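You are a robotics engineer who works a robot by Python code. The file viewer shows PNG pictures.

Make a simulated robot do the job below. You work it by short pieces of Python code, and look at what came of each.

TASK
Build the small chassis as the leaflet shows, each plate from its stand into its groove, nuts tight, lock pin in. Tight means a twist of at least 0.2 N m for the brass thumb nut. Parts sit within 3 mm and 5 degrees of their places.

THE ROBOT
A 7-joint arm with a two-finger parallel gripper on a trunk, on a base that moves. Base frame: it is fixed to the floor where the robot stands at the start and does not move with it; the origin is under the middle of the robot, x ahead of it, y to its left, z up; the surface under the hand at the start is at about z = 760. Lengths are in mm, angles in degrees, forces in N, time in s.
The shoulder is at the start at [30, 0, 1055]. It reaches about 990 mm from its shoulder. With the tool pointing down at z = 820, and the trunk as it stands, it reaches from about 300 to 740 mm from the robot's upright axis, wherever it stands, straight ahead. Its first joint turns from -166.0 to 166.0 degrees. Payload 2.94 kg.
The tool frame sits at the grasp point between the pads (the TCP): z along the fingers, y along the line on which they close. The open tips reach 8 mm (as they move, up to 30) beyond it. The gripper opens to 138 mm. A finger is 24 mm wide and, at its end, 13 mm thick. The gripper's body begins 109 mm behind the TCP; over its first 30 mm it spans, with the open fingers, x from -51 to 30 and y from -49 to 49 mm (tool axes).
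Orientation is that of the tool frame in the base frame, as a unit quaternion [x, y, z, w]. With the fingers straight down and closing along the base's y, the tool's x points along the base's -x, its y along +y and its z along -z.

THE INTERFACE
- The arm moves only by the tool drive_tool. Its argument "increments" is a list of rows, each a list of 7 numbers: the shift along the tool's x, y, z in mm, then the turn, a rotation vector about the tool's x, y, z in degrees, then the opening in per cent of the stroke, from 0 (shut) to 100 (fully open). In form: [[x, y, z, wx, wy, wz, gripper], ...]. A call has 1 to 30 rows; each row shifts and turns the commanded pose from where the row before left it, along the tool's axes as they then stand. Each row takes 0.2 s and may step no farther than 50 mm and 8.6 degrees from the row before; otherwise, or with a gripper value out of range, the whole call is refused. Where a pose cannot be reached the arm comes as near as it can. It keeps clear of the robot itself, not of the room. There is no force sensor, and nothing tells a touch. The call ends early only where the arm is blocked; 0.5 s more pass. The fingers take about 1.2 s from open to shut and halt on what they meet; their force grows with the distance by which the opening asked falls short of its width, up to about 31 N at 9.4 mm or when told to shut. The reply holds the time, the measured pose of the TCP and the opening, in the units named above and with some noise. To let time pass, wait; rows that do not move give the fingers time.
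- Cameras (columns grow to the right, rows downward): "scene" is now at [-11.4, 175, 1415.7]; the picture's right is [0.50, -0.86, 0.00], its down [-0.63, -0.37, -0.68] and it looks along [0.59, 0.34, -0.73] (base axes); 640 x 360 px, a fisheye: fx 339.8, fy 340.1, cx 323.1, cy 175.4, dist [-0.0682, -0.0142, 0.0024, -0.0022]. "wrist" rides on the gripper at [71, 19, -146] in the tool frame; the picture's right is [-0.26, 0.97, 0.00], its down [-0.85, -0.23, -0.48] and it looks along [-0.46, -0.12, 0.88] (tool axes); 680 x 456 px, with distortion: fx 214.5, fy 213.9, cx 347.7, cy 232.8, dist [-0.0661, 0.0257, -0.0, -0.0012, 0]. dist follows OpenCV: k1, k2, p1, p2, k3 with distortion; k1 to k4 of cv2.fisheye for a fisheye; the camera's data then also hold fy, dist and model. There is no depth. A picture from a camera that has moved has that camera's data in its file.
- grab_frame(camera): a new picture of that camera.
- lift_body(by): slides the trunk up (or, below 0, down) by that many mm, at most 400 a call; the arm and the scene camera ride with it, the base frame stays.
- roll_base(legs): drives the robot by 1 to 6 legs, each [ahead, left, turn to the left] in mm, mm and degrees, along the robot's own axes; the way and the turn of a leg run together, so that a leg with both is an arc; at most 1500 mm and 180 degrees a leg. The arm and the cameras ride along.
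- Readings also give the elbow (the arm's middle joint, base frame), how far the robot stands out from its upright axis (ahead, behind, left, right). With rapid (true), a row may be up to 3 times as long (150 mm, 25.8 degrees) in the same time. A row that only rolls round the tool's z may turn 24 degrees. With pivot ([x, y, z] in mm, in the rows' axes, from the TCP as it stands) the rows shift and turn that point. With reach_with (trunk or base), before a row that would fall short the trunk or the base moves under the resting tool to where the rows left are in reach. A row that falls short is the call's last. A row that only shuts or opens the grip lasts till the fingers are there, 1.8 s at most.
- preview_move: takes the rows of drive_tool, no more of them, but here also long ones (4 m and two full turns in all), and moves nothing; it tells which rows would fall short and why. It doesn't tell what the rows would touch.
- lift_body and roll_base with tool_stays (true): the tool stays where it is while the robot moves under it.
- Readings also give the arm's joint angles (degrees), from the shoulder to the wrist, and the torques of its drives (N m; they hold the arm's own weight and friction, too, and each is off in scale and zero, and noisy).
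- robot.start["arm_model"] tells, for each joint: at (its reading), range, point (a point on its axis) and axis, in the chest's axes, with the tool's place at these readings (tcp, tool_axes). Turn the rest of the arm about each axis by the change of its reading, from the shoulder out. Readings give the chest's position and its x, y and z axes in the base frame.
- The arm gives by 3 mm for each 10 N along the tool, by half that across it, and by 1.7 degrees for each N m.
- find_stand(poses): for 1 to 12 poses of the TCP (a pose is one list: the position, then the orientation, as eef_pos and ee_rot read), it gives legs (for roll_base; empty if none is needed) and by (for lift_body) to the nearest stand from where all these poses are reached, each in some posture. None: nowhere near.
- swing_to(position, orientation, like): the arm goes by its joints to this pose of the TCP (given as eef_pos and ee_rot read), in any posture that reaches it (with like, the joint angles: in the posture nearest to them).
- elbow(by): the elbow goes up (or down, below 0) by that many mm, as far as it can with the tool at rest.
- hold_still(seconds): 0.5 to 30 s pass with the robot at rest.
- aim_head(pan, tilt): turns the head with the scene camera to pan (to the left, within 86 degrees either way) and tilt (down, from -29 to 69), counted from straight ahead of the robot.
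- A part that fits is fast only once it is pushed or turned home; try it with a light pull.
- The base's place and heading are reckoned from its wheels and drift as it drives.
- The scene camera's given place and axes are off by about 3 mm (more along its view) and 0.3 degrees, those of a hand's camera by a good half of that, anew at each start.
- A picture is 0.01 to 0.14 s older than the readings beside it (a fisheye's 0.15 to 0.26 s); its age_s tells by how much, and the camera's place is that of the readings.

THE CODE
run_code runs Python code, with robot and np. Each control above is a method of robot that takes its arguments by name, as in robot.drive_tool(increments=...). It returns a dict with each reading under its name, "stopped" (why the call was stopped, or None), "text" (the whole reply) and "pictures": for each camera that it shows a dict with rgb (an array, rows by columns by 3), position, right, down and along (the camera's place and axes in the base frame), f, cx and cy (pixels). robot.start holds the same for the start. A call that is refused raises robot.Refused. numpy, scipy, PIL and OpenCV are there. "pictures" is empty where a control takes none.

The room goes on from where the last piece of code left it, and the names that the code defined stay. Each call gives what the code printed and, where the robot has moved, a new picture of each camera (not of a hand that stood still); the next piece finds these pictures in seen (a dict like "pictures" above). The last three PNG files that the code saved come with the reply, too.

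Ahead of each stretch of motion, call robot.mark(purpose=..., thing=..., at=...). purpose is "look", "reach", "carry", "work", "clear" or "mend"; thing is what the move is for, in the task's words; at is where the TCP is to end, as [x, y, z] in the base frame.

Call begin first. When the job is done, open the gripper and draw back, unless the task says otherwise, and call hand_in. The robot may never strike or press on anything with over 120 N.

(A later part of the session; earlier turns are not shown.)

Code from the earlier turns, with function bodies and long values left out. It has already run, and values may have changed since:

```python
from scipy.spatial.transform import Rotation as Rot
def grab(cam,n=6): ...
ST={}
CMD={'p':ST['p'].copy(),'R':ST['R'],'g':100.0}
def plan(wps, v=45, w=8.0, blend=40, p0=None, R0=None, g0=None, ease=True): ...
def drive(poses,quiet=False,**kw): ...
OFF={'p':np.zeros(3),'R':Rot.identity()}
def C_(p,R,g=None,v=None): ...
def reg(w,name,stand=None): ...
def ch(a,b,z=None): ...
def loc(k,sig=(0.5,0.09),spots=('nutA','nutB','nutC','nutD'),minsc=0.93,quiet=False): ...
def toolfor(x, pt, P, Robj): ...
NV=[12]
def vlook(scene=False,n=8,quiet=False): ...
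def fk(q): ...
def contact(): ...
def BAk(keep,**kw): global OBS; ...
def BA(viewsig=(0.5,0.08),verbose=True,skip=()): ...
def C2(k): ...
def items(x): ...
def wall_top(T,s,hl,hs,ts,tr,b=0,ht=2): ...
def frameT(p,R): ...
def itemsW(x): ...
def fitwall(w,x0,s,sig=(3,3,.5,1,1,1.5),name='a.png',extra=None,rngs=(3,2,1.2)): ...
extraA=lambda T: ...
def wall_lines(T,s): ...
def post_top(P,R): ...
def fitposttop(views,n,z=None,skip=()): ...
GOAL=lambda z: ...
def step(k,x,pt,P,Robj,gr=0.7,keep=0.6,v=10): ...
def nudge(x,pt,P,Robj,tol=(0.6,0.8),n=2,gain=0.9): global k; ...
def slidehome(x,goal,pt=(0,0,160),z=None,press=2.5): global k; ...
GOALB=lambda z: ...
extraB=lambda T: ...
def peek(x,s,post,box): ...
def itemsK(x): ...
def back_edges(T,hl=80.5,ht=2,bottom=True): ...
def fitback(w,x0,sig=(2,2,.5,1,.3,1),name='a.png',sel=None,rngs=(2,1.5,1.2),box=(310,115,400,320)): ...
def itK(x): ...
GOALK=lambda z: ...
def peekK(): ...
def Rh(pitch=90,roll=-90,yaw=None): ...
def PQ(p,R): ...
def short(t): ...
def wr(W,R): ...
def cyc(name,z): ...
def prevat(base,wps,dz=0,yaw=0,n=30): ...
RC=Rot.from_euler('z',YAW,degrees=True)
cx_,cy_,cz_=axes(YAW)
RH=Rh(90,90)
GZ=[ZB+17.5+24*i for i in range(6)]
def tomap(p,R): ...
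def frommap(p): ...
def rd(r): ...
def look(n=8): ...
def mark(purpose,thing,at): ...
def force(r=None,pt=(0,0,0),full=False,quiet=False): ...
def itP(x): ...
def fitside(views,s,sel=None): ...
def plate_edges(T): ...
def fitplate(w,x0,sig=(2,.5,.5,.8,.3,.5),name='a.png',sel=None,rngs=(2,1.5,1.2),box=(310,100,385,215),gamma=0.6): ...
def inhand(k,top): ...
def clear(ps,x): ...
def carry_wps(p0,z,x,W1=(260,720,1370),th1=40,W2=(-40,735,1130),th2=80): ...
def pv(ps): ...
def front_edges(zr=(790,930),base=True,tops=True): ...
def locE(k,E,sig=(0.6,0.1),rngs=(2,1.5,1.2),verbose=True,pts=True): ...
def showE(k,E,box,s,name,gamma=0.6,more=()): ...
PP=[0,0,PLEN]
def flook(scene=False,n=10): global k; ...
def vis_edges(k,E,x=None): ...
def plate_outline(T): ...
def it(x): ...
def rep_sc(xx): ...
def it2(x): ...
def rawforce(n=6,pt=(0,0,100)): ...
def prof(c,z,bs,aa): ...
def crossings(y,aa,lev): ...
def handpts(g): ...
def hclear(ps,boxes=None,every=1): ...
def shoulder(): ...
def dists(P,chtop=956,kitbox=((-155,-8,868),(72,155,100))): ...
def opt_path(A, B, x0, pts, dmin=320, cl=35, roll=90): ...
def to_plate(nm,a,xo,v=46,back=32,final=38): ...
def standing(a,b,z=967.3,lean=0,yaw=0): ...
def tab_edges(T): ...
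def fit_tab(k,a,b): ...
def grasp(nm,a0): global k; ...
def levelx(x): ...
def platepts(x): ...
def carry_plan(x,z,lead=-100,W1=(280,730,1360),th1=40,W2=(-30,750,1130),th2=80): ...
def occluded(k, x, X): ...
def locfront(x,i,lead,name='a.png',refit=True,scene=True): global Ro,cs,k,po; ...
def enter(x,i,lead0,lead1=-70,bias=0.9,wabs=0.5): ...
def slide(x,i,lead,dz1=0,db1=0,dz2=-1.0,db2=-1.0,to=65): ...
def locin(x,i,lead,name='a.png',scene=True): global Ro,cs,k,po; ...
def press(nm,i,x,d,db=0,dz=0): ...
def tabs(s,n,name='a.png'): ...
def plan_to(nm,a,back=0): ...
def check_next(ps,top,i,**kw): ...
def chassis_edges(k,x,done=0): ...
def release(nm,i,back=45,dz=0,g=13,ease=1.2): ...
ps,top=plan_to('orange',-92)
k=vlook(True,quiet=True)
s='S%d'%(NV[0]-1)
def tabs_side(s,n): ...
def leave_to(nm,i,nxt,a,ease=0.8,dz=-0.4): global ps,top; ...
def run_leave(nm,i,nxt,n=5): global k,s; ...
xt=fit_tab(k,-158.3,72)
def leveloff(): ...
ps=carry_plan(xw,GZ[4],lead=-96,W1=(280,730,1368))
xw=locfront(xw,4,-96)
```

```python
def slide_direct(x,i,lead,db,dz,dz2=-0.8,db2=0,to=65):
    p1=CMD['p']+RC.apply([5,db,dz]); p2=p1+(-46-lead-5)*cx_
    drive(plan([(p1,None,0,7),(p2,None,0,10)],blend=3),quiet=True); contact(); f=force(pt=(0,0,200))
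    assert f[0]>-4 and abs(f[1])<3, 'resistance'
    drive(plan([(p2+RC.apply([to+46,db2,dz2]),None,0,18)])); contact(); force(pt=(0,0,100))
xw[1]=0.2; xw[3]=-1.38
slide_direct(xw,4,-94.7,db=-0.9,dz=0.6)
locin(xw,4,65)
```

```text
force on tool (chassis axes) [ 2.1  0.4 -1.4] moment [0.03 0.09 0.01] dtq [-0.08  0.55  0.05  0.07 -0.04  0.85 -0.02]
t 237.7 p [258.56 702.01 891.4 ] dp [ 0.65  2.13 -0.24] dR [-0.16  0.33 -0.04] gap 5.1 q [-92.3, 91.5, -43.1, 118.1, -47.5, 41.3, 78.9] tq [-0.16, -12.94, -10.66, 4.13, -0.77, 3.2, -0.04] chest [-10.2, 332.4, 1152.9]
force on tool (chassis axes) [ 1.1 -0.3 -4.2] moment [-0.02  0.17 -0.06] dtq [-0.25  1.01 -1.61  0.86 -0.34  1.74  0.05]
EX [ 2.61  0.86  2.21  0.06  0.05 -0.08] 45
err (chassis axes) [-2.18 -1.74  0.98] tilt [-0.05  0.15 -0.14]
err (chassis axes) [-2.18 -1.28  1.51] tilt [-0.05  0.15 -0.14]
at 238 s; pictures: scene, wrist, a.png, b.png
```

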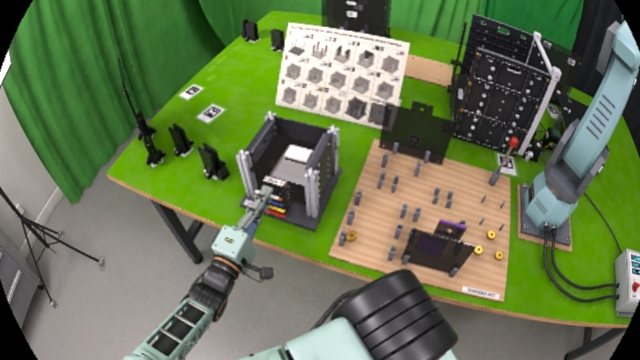

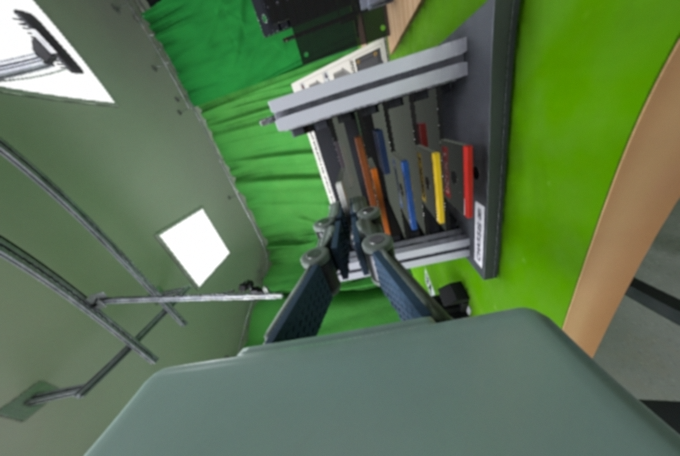

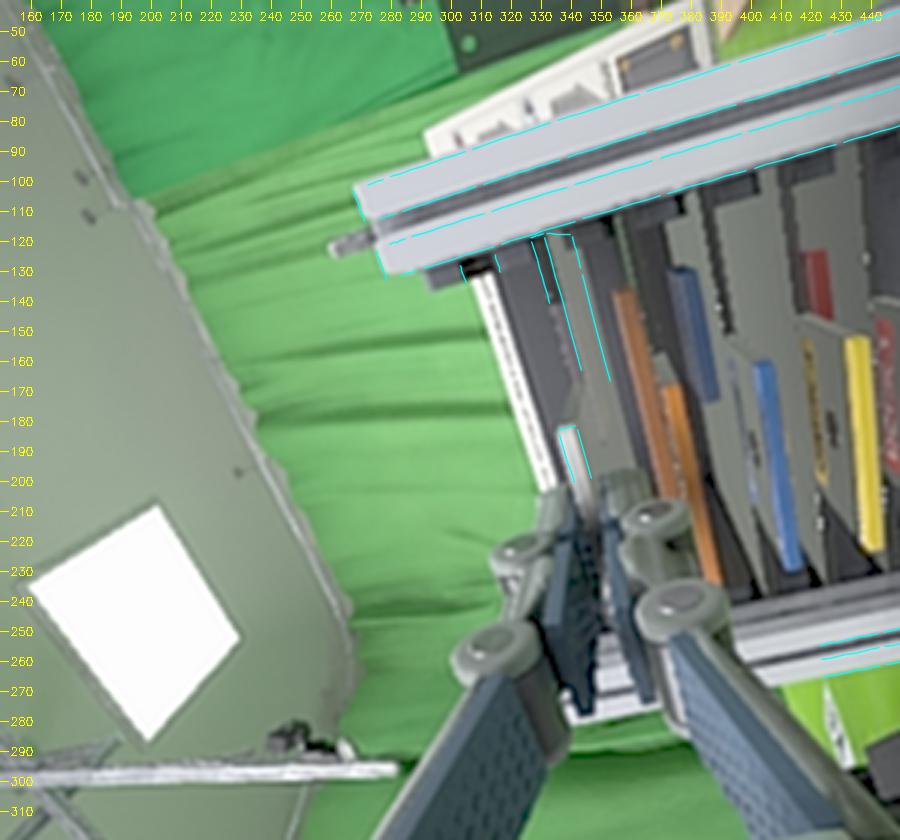

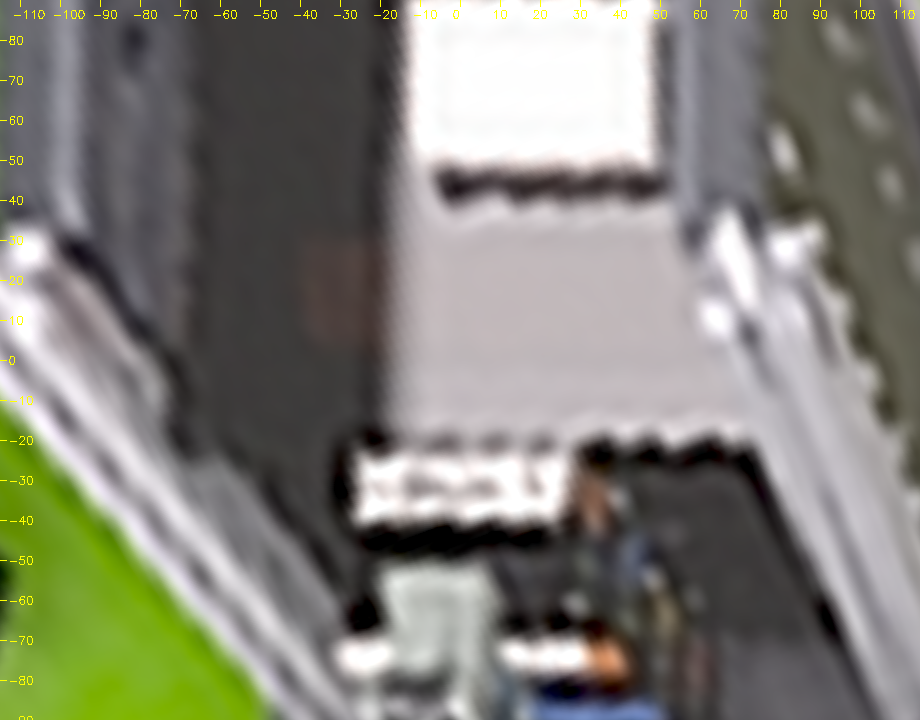

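```python
press('white',4,xw,12,db=0.2,dz=-1.8)
tabs_side('S%d'%(NV[0]-1),5)
leave_to('white',4,'purple',-218); check_next(ps,top,5)
```

```text
t 238.8 p [269.87 702.31 889.3 ] dp [ 0.    1.32 -0.54] dR [-0.09 -0.18  0.01] gap 5.1 q [-91.4, 93.1, -44.0, 117.6, -48.3, 40.1, 79.8] tq [-0.04, -11.95, -9.5, 3.66, -0.35, 2.59, -0.11] chest [-10.3, 332.3, 1152.9]
force on tool (chassis axes) [ 2.1  0.7 -1.9] moment [0.02 0.26 0.02] dtq [-0.13  1.91 -0.31  0.28  0.05  1.13 -0.02]
EX [ 2.3   0.7   1.94  0.04 -0.11 -0.4 ] 45
err (chassis axes) [ 0.19 -0.72  1.47] tilt [-0.1  -0.39 -0.28]
err (chassis axes) [0.2  0.23 0.13] tilt [-0.1  -0.39 -0.28]
[('red', np.float64(-118.8), np.float64(8.5)), ('yellow', np.float64(-118.8), np.float64(7.5)), ('blue', np.float64(-118.1), np.float64(6.8)), ('orange', np.float64(-118.5), np.float64(8.1)), ('white', np.float64(-119.6), np.float64(7.5))]
[ 188.77  720.66  993.23   54.38  306.73  605.66 1068.1    20.08] 18.860929635141577
24 OK
[260. 700. 889.] chassis 0 kit 155 | [240. 699. 889.] chassis 8 kit 162 | [223. 698. 892.] chassis 26 kit 164 | [216. 702. 912.] chassis 32 kit 170 | [209. 707. 932.] chassis 37 kit 175 | [203. 711. 952.] chassis 42 kit 181 | [196. 716. 972.] chassis 51 kit 187 | [199. 712. 991.] chassis 55 kit 184 | [ 213.  697. 1008.] chassis 54 kit 168 | [ 237.  674. 1024.] chassis 51 kit 143 | [ 261.  650. 1039.] chassis 55 kit 119 | [ 286.  625. 1055.] chassis 66 kit 101 | [ 302.  594. 1064.] chassis 76 kit 83 | [ 308.  554. 1065.] chassis 85 kit 67 | [ 309.  510. 1062.] chassis 110 kit 63 | [ 310.  466. 1059.] chassis 144 kit 61 | [ 311.  422. 1056.] chassis 182 kit 59 | [ 311.  378. 1053.] chassis 223 kit 56 | [ 312.  334. 1050.] chassis 264 kit 53 | [ 313.  297. 1043.] chassis 299 kit 47 | [ 313.  292. 1022.] chassis 301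 kit 26 | [ 313.  292. 1010.] chassis 299 kit 14 | 
30 OK
at 239 s; pictures: scene, wrist, a.png, b.png
```

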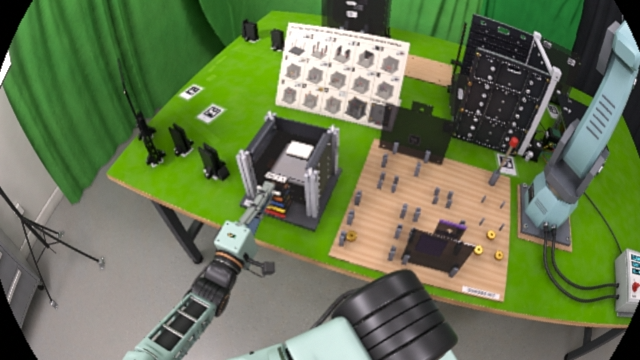

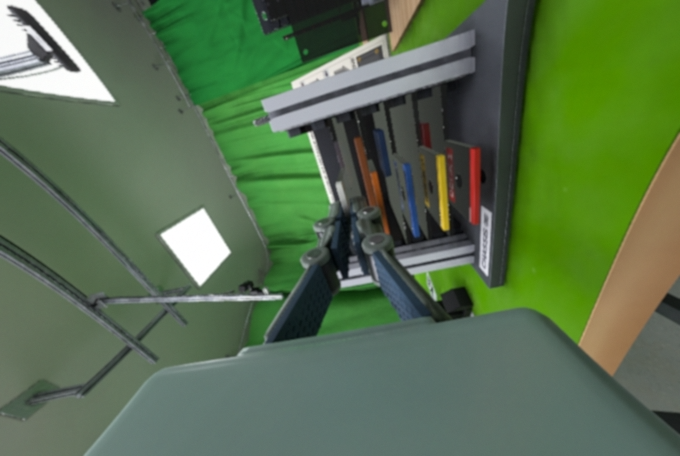

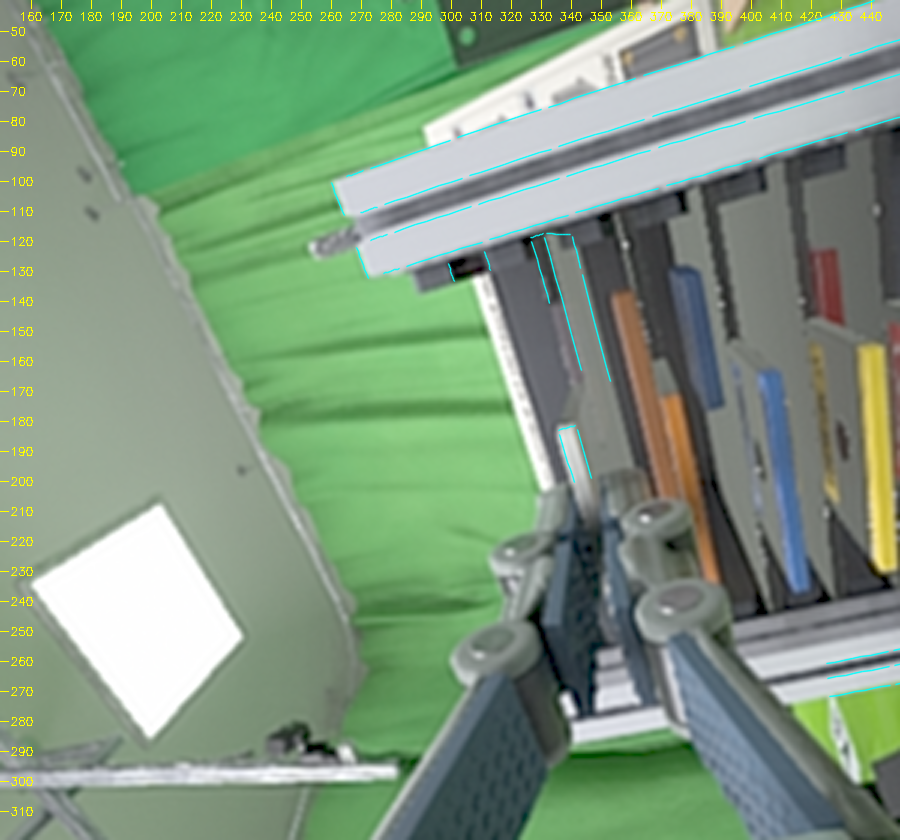

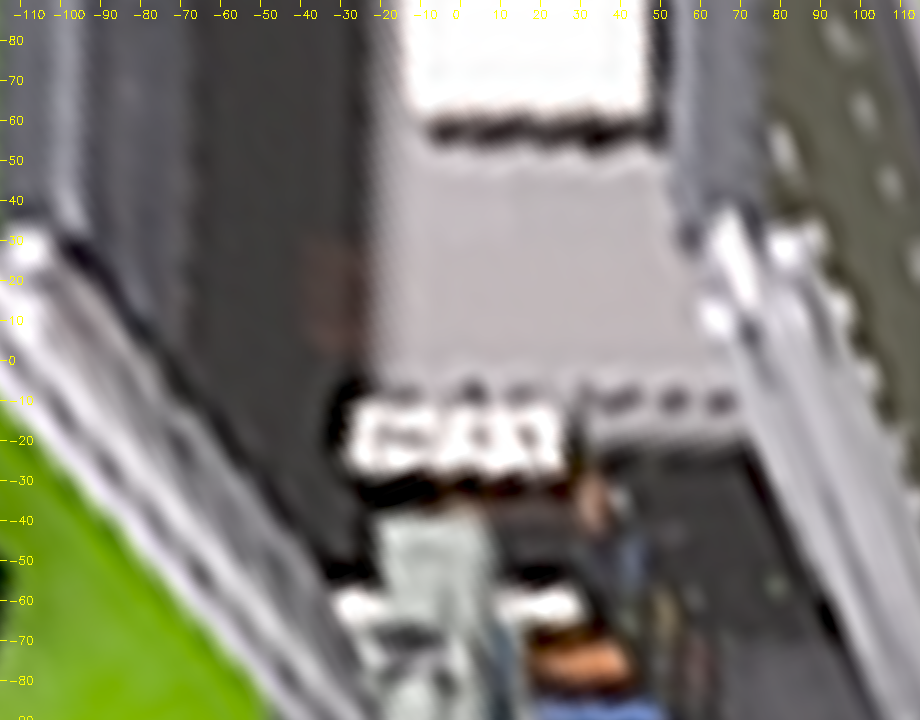

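```python
leave_to('white',4,'purple',-218,ease=0.2)
run_leave('white',4,'purple')
showE(k,tab_edges(standing(-218,-89.3)),(280,90,420,270),5,'b.png'); fit_tab(k,-218,-89.3); tabs(s,5)
```

```text
[ 190.19  718.45  969.75   61.91  313.1   632.87 1059.19   22.24] 18.887982514015878
24 OK
[260. 700. 889.] chassis 0 kit 154 | [241. 699. 889.] chassis 8 kit 162 | [223. 698. 893.] chassis 26 kit 164 | [214. 703. 912.] chassis 33 kit 171 | [206. 709. 932.] chassis 40 kit 178 | [200. 712. 951.] chassis 44 kit 183 | [203. 710. 970.] chassis 45 kit 180 | [216. 701. 987.] chassis 40 kit 169 | [ 237.  686. 1004.] chassis 35 kit 151 | [ 260.  670. 1020.] chassis 36 kit 134 | [ 282.  654. 1037.] chassis 47 kit 120 | [ 302.  635. 1051.] chassis 62 kit 106 | [ 312.  603. 1057.] chassis 69 kit 84 | [ 313.  560. 1057.] chassis 76 kit 60 | [ 313.  515. 1055.] chassis 102 kit 56 | [ 313.  470. 1053.] chassis 138 kit 55 | [ 313.  425. 1052.] chassis 178 kit 55 | [ 313.  381. 1050.] chassis 220 kit 53 | [ 313.  336. 1049.] chassis 262 kit 52 | [ 313.  298. 1044.] chassis 298 kit 48 | [ 313.  292. 1022.] chassis 301 kit 26 | [ 313.  292. 1010.] chassis 299 kit 14 | 
[('red', np.float64(-118.7), np.float64(8.2)), ('yellow', np.float64(-119.0), np.float64(7.8)), ('blue', np.float64(-118.3), np.float64(7.0)), ('orange', np.float64(-118.2), np.float64(8.2)), ('white', np.float64(-118.5), np.float64(8.1))]
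t 244.7 p [ 311.62  292.09 1009.2 ] dp [-1.66 -0.08 -0.8 ] dR [-0.16 -0.17 -0.1 ] gap 18.0 q [-39.1, -35.4, -84.8, 135.4, -43.6, 57.0, -61.6] tq [0.67, 7.92, 4.46, -5.23, 0.0, -0.03, -0.01] chest [-10.2, 331.9, 1154.3]
vis tool [ 311.49  292.45 1009.08] off [-1.79  0.28 -0.92] [ 0.02 -0.09 -0.09]
fit [-217.75  -89.72  967.21    1.27] +- [0.09 0.21 0.29 0.11]
  edge res [0.0, 0.2, -0.1, -0.1, 0.1, -0.1, 0.6]
[('red', np.float64(-119.0), np.float64(9.5)), ('yellow', np.float64(-119.2), np.float64(7.8)), ('blue', np.float64(-119.4), np.float64(7.0)), ('orange', np.float64(-118.9), np.float64(7.8)), ('white', np.float64(-118.9), np.float64(7.6))]
at 245 s; pictures: scene, wrist, b.png, a.png
```

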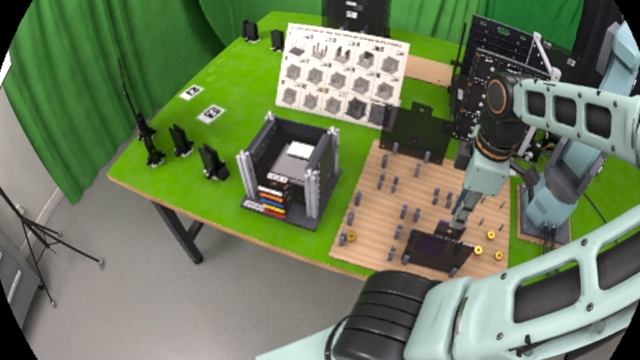

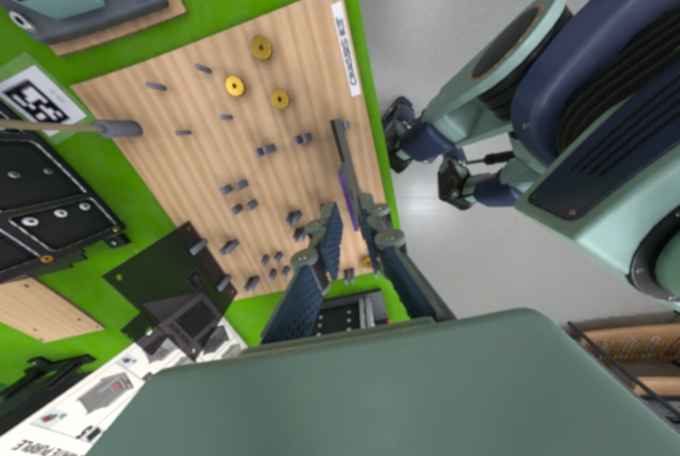

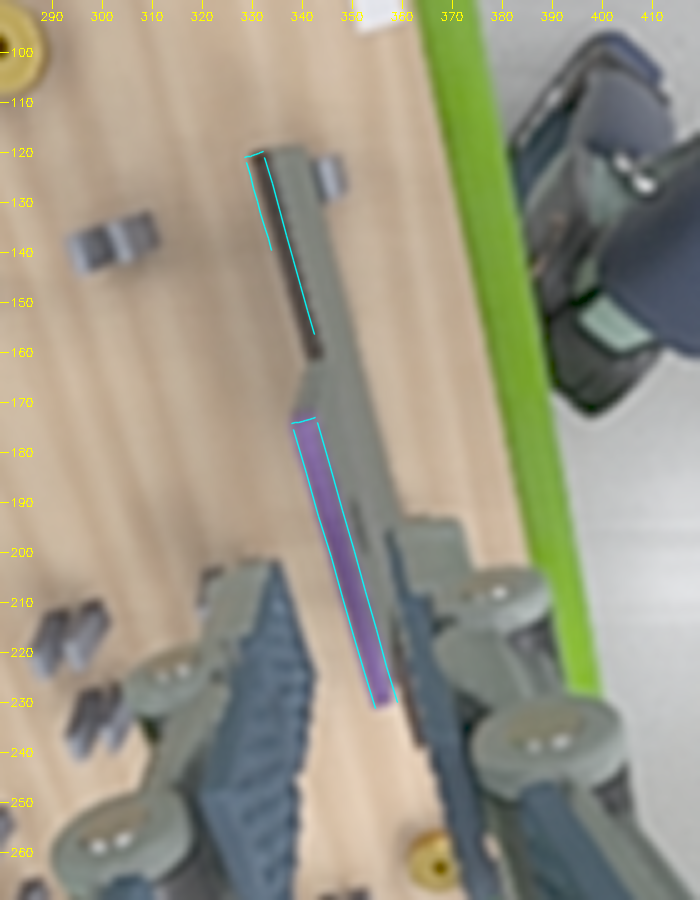

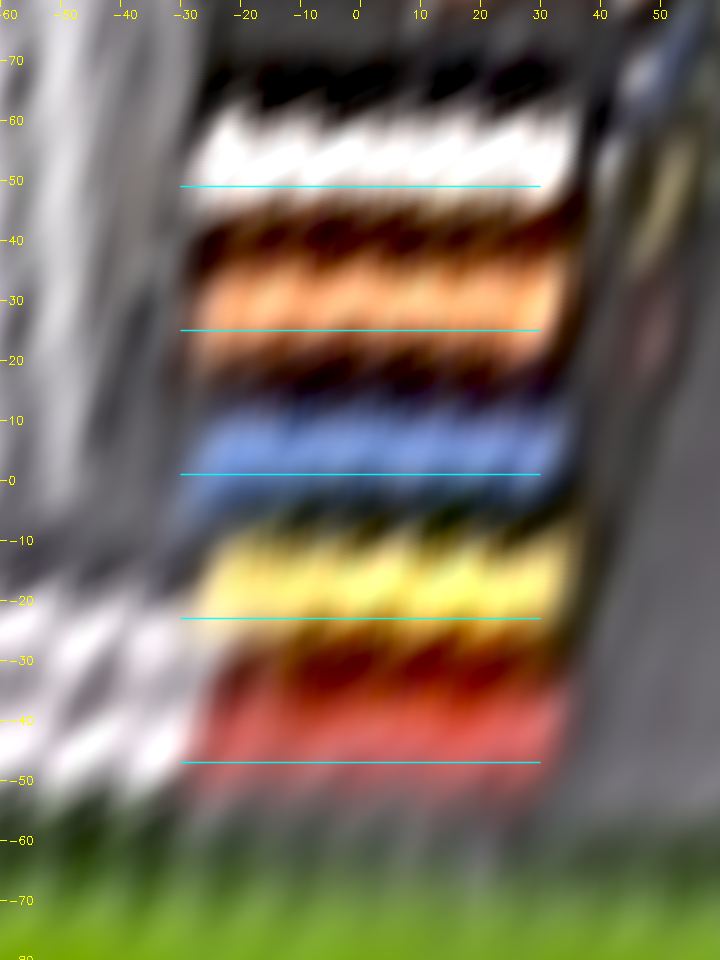

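```python
print(ST['r']['elbow'])
xp=grasp('purple',-220)
xp=levelx(xp); xp[3]=-1.35; ps=carry_plan(xp,GZ[5],lead=-96,W1=(280,730,1368)); print(len(ps),pv(ps)); clear(ps,xp)
print(pv(ps+[(ps[-1][0]+d*cx_,ps[-1][1],0) for d in (40,80,120,172)]))
```

```text
[44.6, 148.4, 1451.5]
fit [-217.76  -89.72  967.21    1.27] +- [0.09 0.21 0.29 0.11]
  edge res [0.0, 0.2, -0.1, -0.1, 0.1, -0.1, 0.6]
t 246.8 p [311.53 292.99 971.8 ] dp [-1.41  1.27 -1.12] dR [ 0.02  0.08 -0.26] gap 4.5 q [-45.7, -35.7, -94.1, 137.5, -48.4, 51.3, -58.5] tq [-0.05, 8.38, 4.38, -5.07, -0.02, -0.07, -0.06] chest [-10.2, 331.9, 1154.3]
force on tool (chassis axes) [-0.8  0.3  0.8] moment [-0.15 -0.11  0.  ] dtq [-0.14 -1.26 -0.41 -0.43  0.03 -0.08 -0.02]
vis tool [311.47 292.58 973.22] off [-1.48  0.85  0.29] [-0.    0.09 -0.25]
x0 [ 0.55  0.3   5.92  0.18 -0.01 -0.01]
fit [ 0.11  0.17  6.   -1.03  0.07 -0.22] +- [0.3  0.12 0.48 0.05 0.21 0.12]
  edge res [0.0, -0.3, 0.4, -0.0, 0.1, -0.3, 0.2, 0.1, -0.6]
29 OK
[313. 292. 985.] far [313. 292. 785.] chassis 239 kit 0
[ 313.  292. 1009.] far [313. 292. 809.] chassis 239 kit 0
[ 313.  292. 1044.] far [313. 292. 844.] chassis 239 kit 0
[ 313.  292. 1086.] far [313. 292. 886.] chassis 239 kit 0
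[ 313.  292. 1128.] far [313. 292. 928.] chassis 239 kit 0
[ 313.  292. 1169.] far [313. 292. 969.] chassis 239 kit 0
[ 317.  306. 1196.] far [321. 306. 996.] chassis 227 kit 25
[ 330.  349. 1193.] far [348. 351. 994.] chassis 184 kit 23
[ 344.  393. 1189.] far [375. 395. 992.] chassis 142 kit 21
[ 357.  437. 1186.] far [402. 440. 991.] chassis 100 kit 20
[ 370.  481. 1182.] far [428. 485. 990.] chassis 61 kit 19
[ 384.  524. 1178.] far [454. 530. 991.] chassis 34 kit 33
[ 397.  568. 1174.] far [480. 574. 992.] chassis 34 kit 60
[ 410.  612. 1171.] far [505. 619. 995.] chassis 38 kit 88
[ 424.  655. 1167.] far [530. 664. 998.] chassis 56 kit 118
[ 436.  698. 1163.] far [ 554.  707. 1002.] chassis 79 kit 157
[ 432.  730. 1156.] far [ 561.  740. 1003.] chassis 88 kit 179
[ 408.  747. 1145.] far [ 556.  758. 1010.] chassis 89 kit 186
[ 369.  753. 1131.] far [ 533.  765. 1016.] chassis 77 kit 180
[ 328.  758. 1116.] far [ 505.  771. 1024.] chassis 71 kit 179
[ 288.  763. 1102.] far [ 475.  777. 1034.] chassis 76 kit 181
[ 248.  765. 1086.] far [ 443.  780. 1043.] chassis 86 kit 184
[ 212.  757. 1065.] far [ 409.  771. 1037.] chassis 80 kit 173
[ 178.  739. 1040.] far [ 377.  754. 1020.] chassis 63 kit 153
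[ 145.  721. 1014.] far [ 344.  736. 1003.] chassis 46 kit 133
[112. 702. 988.] far [312. 717. 985.] chassis 29 kit 114
[ 88. 688. 961.] far [287. 703. 966.] chassis 26 kit 101
[ 94. 687. 931.] far [293. 702. 936.] chassis 18 kit 99
[ 99. 687. 916.] far [298. 702. 921.] chassis 13 kit 99
OK
at 247 s; pictures: scene, wrist, a.png
```

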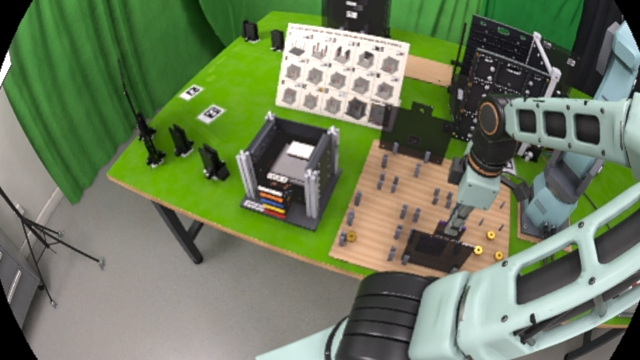

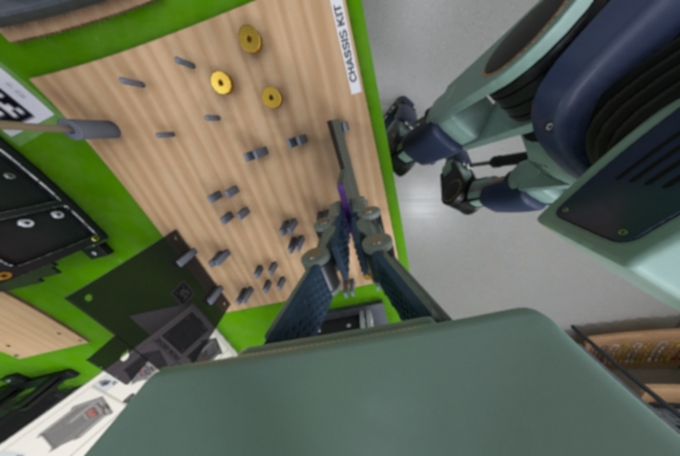

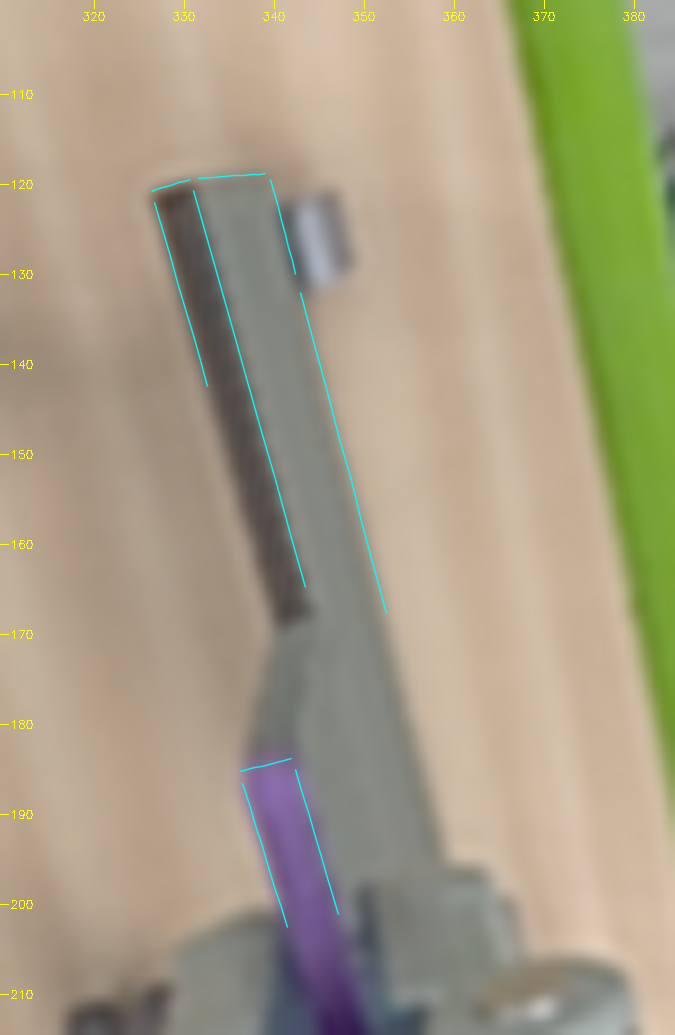

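```python
def carry2(x,z,lead=-96,M=(365,480,1185),thm=12,W1=(280,730,1368),th1=40,W2=(-30,750,1130),th2=80):
    p0=CMD['p'].copy(); leveloff(); pe,Re=toolfor(x,PP,ch(lead,0,z),RH)
    wps=[(p0+[0,0,45],None,0,24),(p0+[0,0,70],None,0,40),(M,Rh(thm,90),0),C_(wr(W1,Rh(th1,90)),Rh(th1,90),0),C_(wr(W2,Rh(th2,90)),Rh(th2,90),0),C_(np.r_[(pe-16*cx_)[:2],max(z+40,965)],Re,0),C_(pe,Re,0,32)]
    return plan(wps,v=46,w=7.5,blend=[3,12,40,60,50,25])
ps=carry2(xp,GZ[5]); print(len(ps),pv(ps)); clear(ps,xp)
print(pv(ps+[(ps[-1][0]+d*cx_,ps[-1][1],0) for d in (80,172)]))
```

```text
27 OK
[313. 292. 985.] far [313. 292. 785.] chassis 239 kit 0
[ 313.  292. 1008.] far [313. 292. 808.] chassis 239 kit 0
[ 313.  293. 1040.] far [313. 293. 840.] chassis 238 kit 0
[ 322.  324. 1067.] far [329. 324. 867.] chassis 206 kit 0
[ 331.  359. 1094.] far [346. 360. 894.] chassis 171 kit 0
[ 341.  394. 1120.] far [364. 395. 921.] chassis 137 kit 0
[ 351.  428. 1146.] far [381. 431. 948.] chassis 103 kit 0
[ 361.  464. 1171.] far [398. 466. 975.] chassis 71 kit 3
[ 372.  502. 1182.] far [422. 506. 988.] chassis 43 kit 17
[ 386.  544. 1179.] far [450. 549. 990.] chassis 31 kit 30
[ 400.  587. 1175.] far [479. 593. 991.] chassis 32 kit 59
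[ 413.  629. 1170.] far [507. 636. 994.] chassis 38 kit 91
[ 427.  671. 1166.] far [534. 679. 998.] chassis 59 kit 128
[ 436.  710. 1161.] far [ 557.  720. 1002.] chassis 82 kit 166
[ 427.  737. 1153.] far [ 562.  747. 1005.] chassis 91 kit 183
[ 398.  749. 1141.] far [ 551.  761. 1012.] chassis 86 kit 185
[ 359.  754. 1127.] far [ 526.  767. 1018.] chassis 74 kit 179
[ 319.  759. 1113.] far [ 499.  773. 1026.] chassis 71 kit 179
[ 280.  764. 1099.] far [ 469.  778. 1036.] chassis 78 kit 181
[ 242.  764. 1083.] far [ 437.  779. 1044.] chassis 87 kit 184
[ 207.  755. 1062.] far [ 404.  769. 1034.] chassis 77 kit 171
[ 174.  737. 1037.] far [ 373.  752. 1018.] chassis 61 kit 151
[ 142.  719. 1011.] far [ 341.  734. 1001.] chassis 44 kit 132
[110. 701. 986.] far [310. 716. 984.] chassis 28 kit 113
[ 87. 687. 960.] far [287. 703. 965.] chassis 26 kit 100
[ 94. 687. 931.] far [293. 702. 936.] chassis 18 kit 99
[ 99. 687. 916.] far [298. 702. 921.] chassis 13 kit 99
OK
at 247 s; pictures: scene, wrist
```

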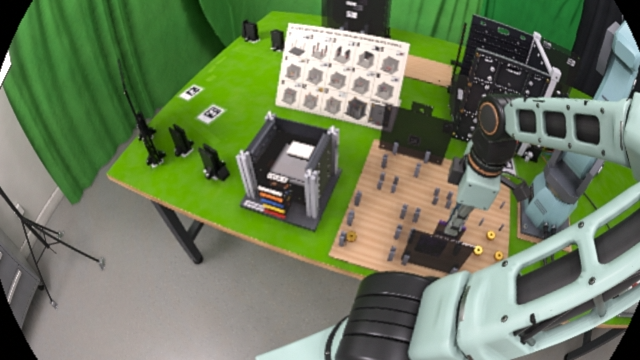

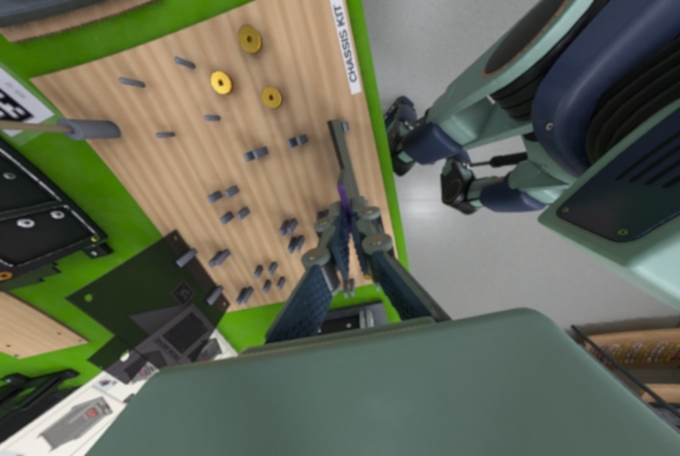

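```python
mark('carry','purple plate',ch(-128,0,GZ[5]))
drive(ps); contact(); force(pt=(0,0,200)); print(ST['r']['elbow'])
xp=locfront(xp,5,-96)
print(pv([(CMD['p']+d*cx_,CMD['R'],0) for d in (40,80,120,172)]))
```

```text
t 253.2 p [ 99.49 688.56 914.5 ] dp [ 0.6   1.38 -1.34] dR [-0.34  0.21 -0.04] gap 4.5 q [-102.7, 77.3, -32.4, 115.0, -38.2, 63.8, 71.5] tq [0.5, -14.89, -7.16, 1.79, -0.82, 2.06, -0.1] chest [-10.1, 332.0, 1153.8]
force on tool (chassis axes) [ 0.7  0.3 -1. ] moment [0.02 0.09 0.01] dtq [ 0.41  0.65  0.08  0.2  -0.06  0.66 -0.01]
[-306.1, 532.3, 1204.6]
fit [ 0.22  0.52  6.02 -1.33  0.13 -0.41] +- [0.19 0.08 0.2  0.05 0.13 0.12]
  edge res [-0.1, -0.2, None, 0.2, 0.3, -0.1, 0.2, 0.0, 0.1]
EX [ 4.63 -0.25  0.8   0.26 -0.06 -0.01] 44
err (chassis axes) [ 0.67 -0.42 -2.15] tilt [-0.18  0.04 -0.03]
fit [-0.29  2.74 -0.25  0.15] +- [0.16 0.35 0.15 0.22]
  edge res [0.2, 0.0, 0.1, 0.0, 0.1]
lead [-95.62   1.46 135.35] tab [-292.82    2.43  135.5 ]
OK
at 253 s; pictures: scene, wrist, c.png, a.png, b.png
```

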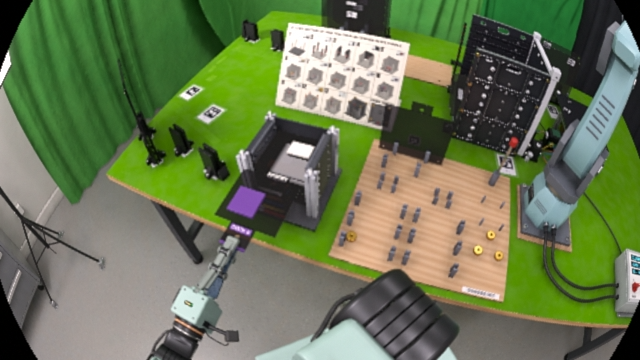

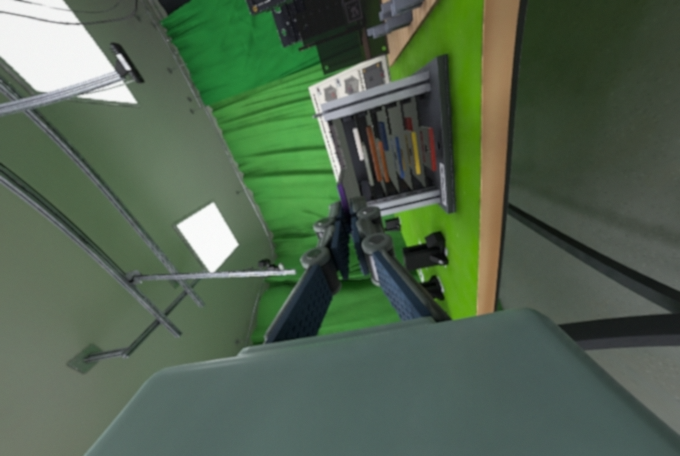

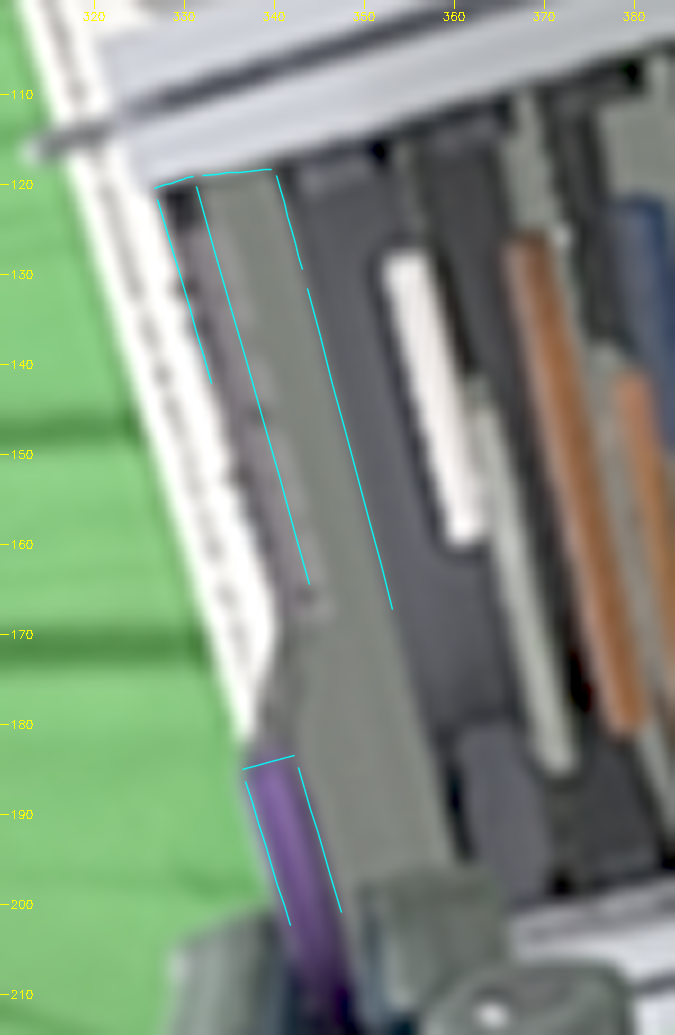

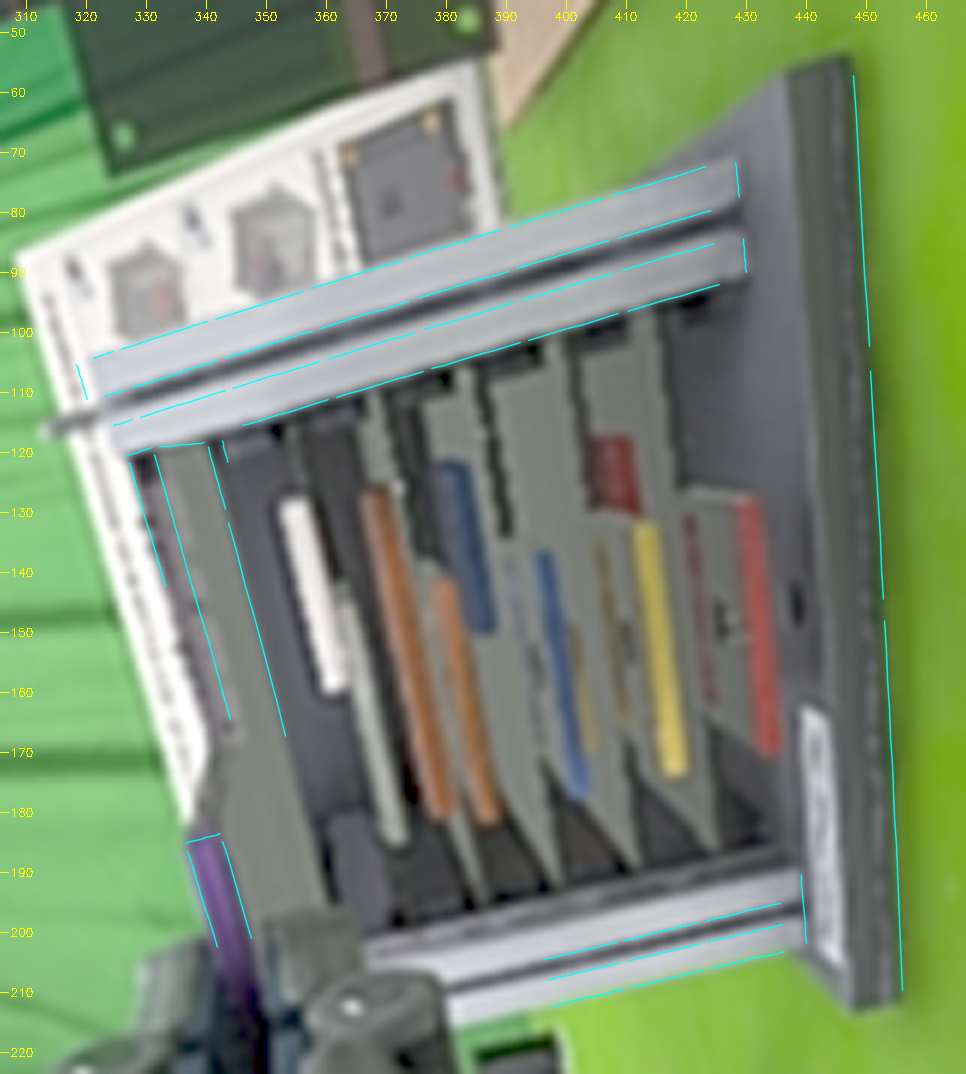

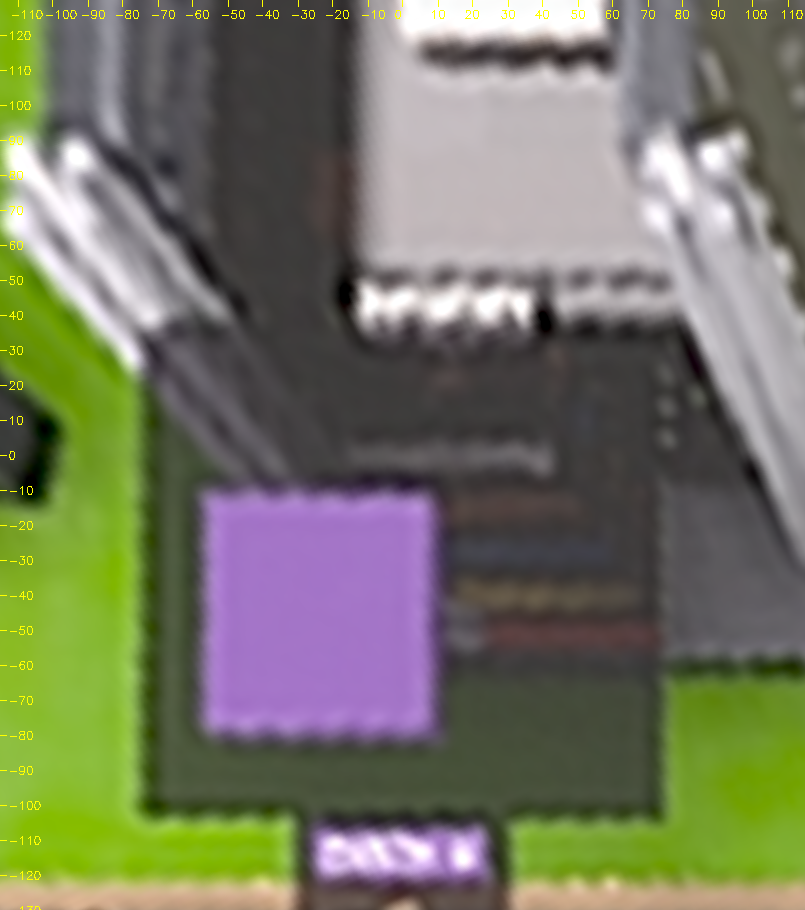

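```python
slide_direct(xp,5,-96,db=-0.3,dz=1.4,dz2=-1.8)
locin(xp,5,65)
```

```text
force on tool (chassis axes) [ 2.7  0.5 -2. ] moment [-0.09  0.16  0.06] dtq [-0.1   1.43 -0.26 -0.09  0.02  1.24  0.1 ]
t 257.0 p [258.64 700.71 915.3 ] dp [-0.82  1.69 -0.14] dR [-0.18  0.61  0.02] gap 4.8 q [-92.4, 87.8, -44.1, 121.3, -51.3, 41.0, 80.5] tq [0.86, -13.2, -11.83, 4.22, -0.43, 3.73, 0.02] chest [-10.9, 332.0, 1153.9]
force on tool (chassis axes) [-0.1 -0.  -5.6] moment [-0.12  0.11  0.12] dtq [ 0.77  0.74 -2.75  1.25 -0.04  2.27  0.11]
EX [ 2.79  0.7   1.89  0.1  -0.04 -0.27] 46
err (chassis axes) [-2.19 -0.68  0.13] tilt [-0.16  0.31 -0.22]
err (chassis axes) [-2.19  0.08  1.21] tilt [-0.16  0.31 -0.22]
at 257 s; pictures: scene, wrist, a.png, b.png
```

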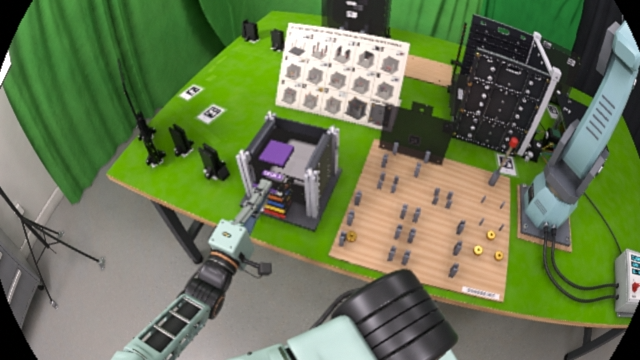

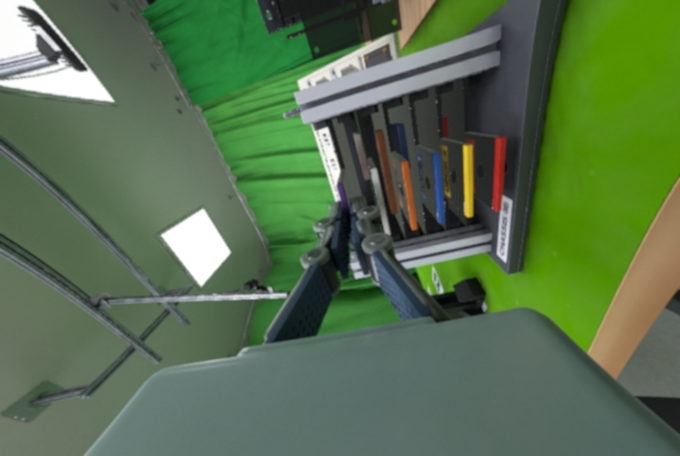

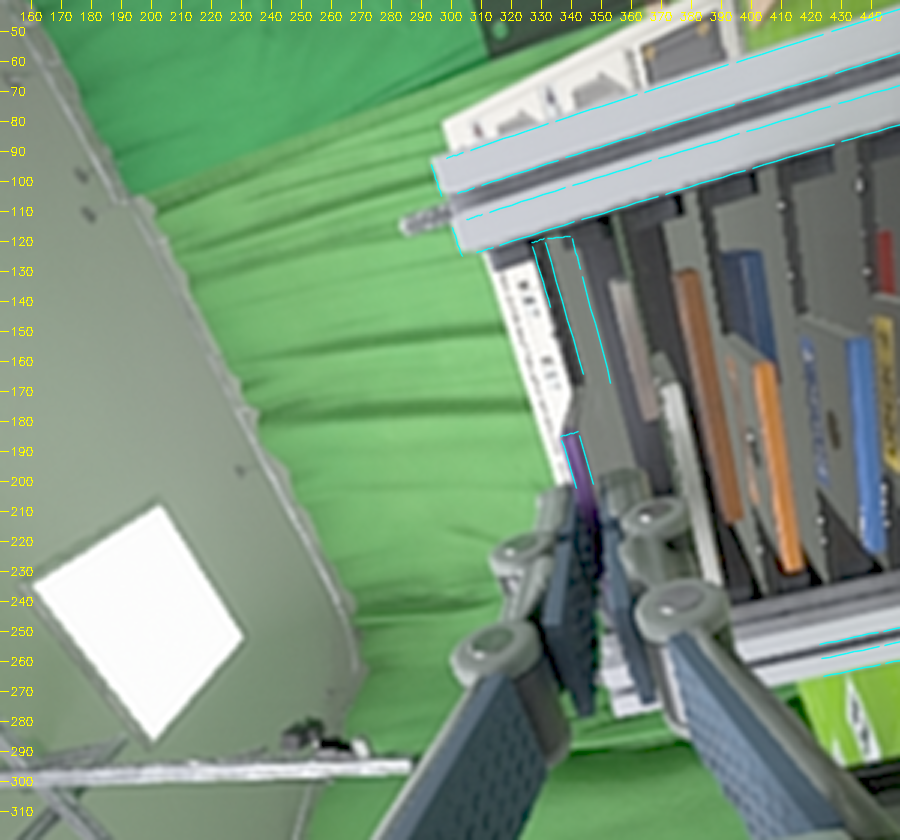

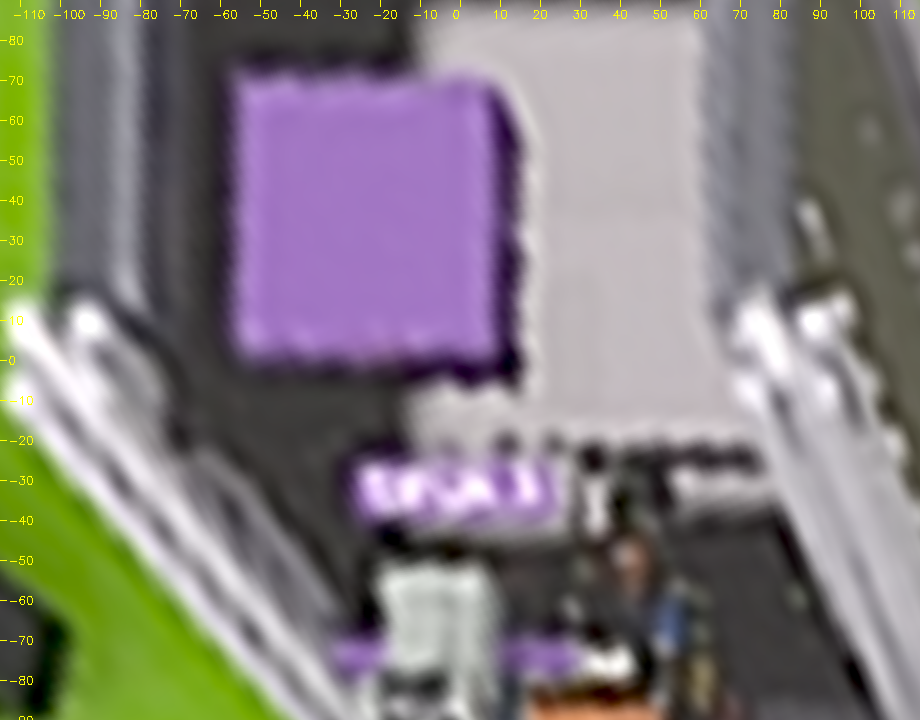

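```python
press('purple',5,xp,12,db=0.0,dz=-2.3)
tabs_side('S%d'%(NV[0]-1),6)
```

```text
t 258.1 p [271.45 701.18 912.7 ] dp [ 0.03  1.26 -0.44] dR [ 0.01 -0.13  0.08] gap 4.8 q [-91.4, 89.9, -44.9, 120.7, -52.1, 39.8, 81.7] tq [1.04, -12.95, -10.02, 2.89, -0.25, 2.59, 0.04] chest [-11.3, 331.5, 1153.9]
force on tool (chassis axes) [ 0.5 -0.3 -1.9] moment [-0.15  0.23  0.16] dtq [ 0.95  0.9  -0.79 -0.25  0.1   1.12  0.13]
EX [ 5.69 -2.02  1.    0.45  0.04  0.36] 46
err (chassis axes) [ 2.75  0.38 -0.83] tilt [ 0.37 -0.31  0.52]
err (chassis axes) [ 2.76 -1.42 -1.89] tilt [ 0.37 -0.31  0.52]
[('red', np.float64(-119.2), np.float64(7.9)), ('yellow', np.float64(-119.1), np.float64(8.2)), ('blue', np.float64(-119.2), np.float64(7.1)), ('orange', np.float64(-118.3), np.float64(7.9)), ('white', np.float64(-118.9), np.float64(7.1)), ('purple', np.float64(-119.2), np.float64(8.1))]
at 258 s; pictures: scene, wrist, a.png, b.png
```

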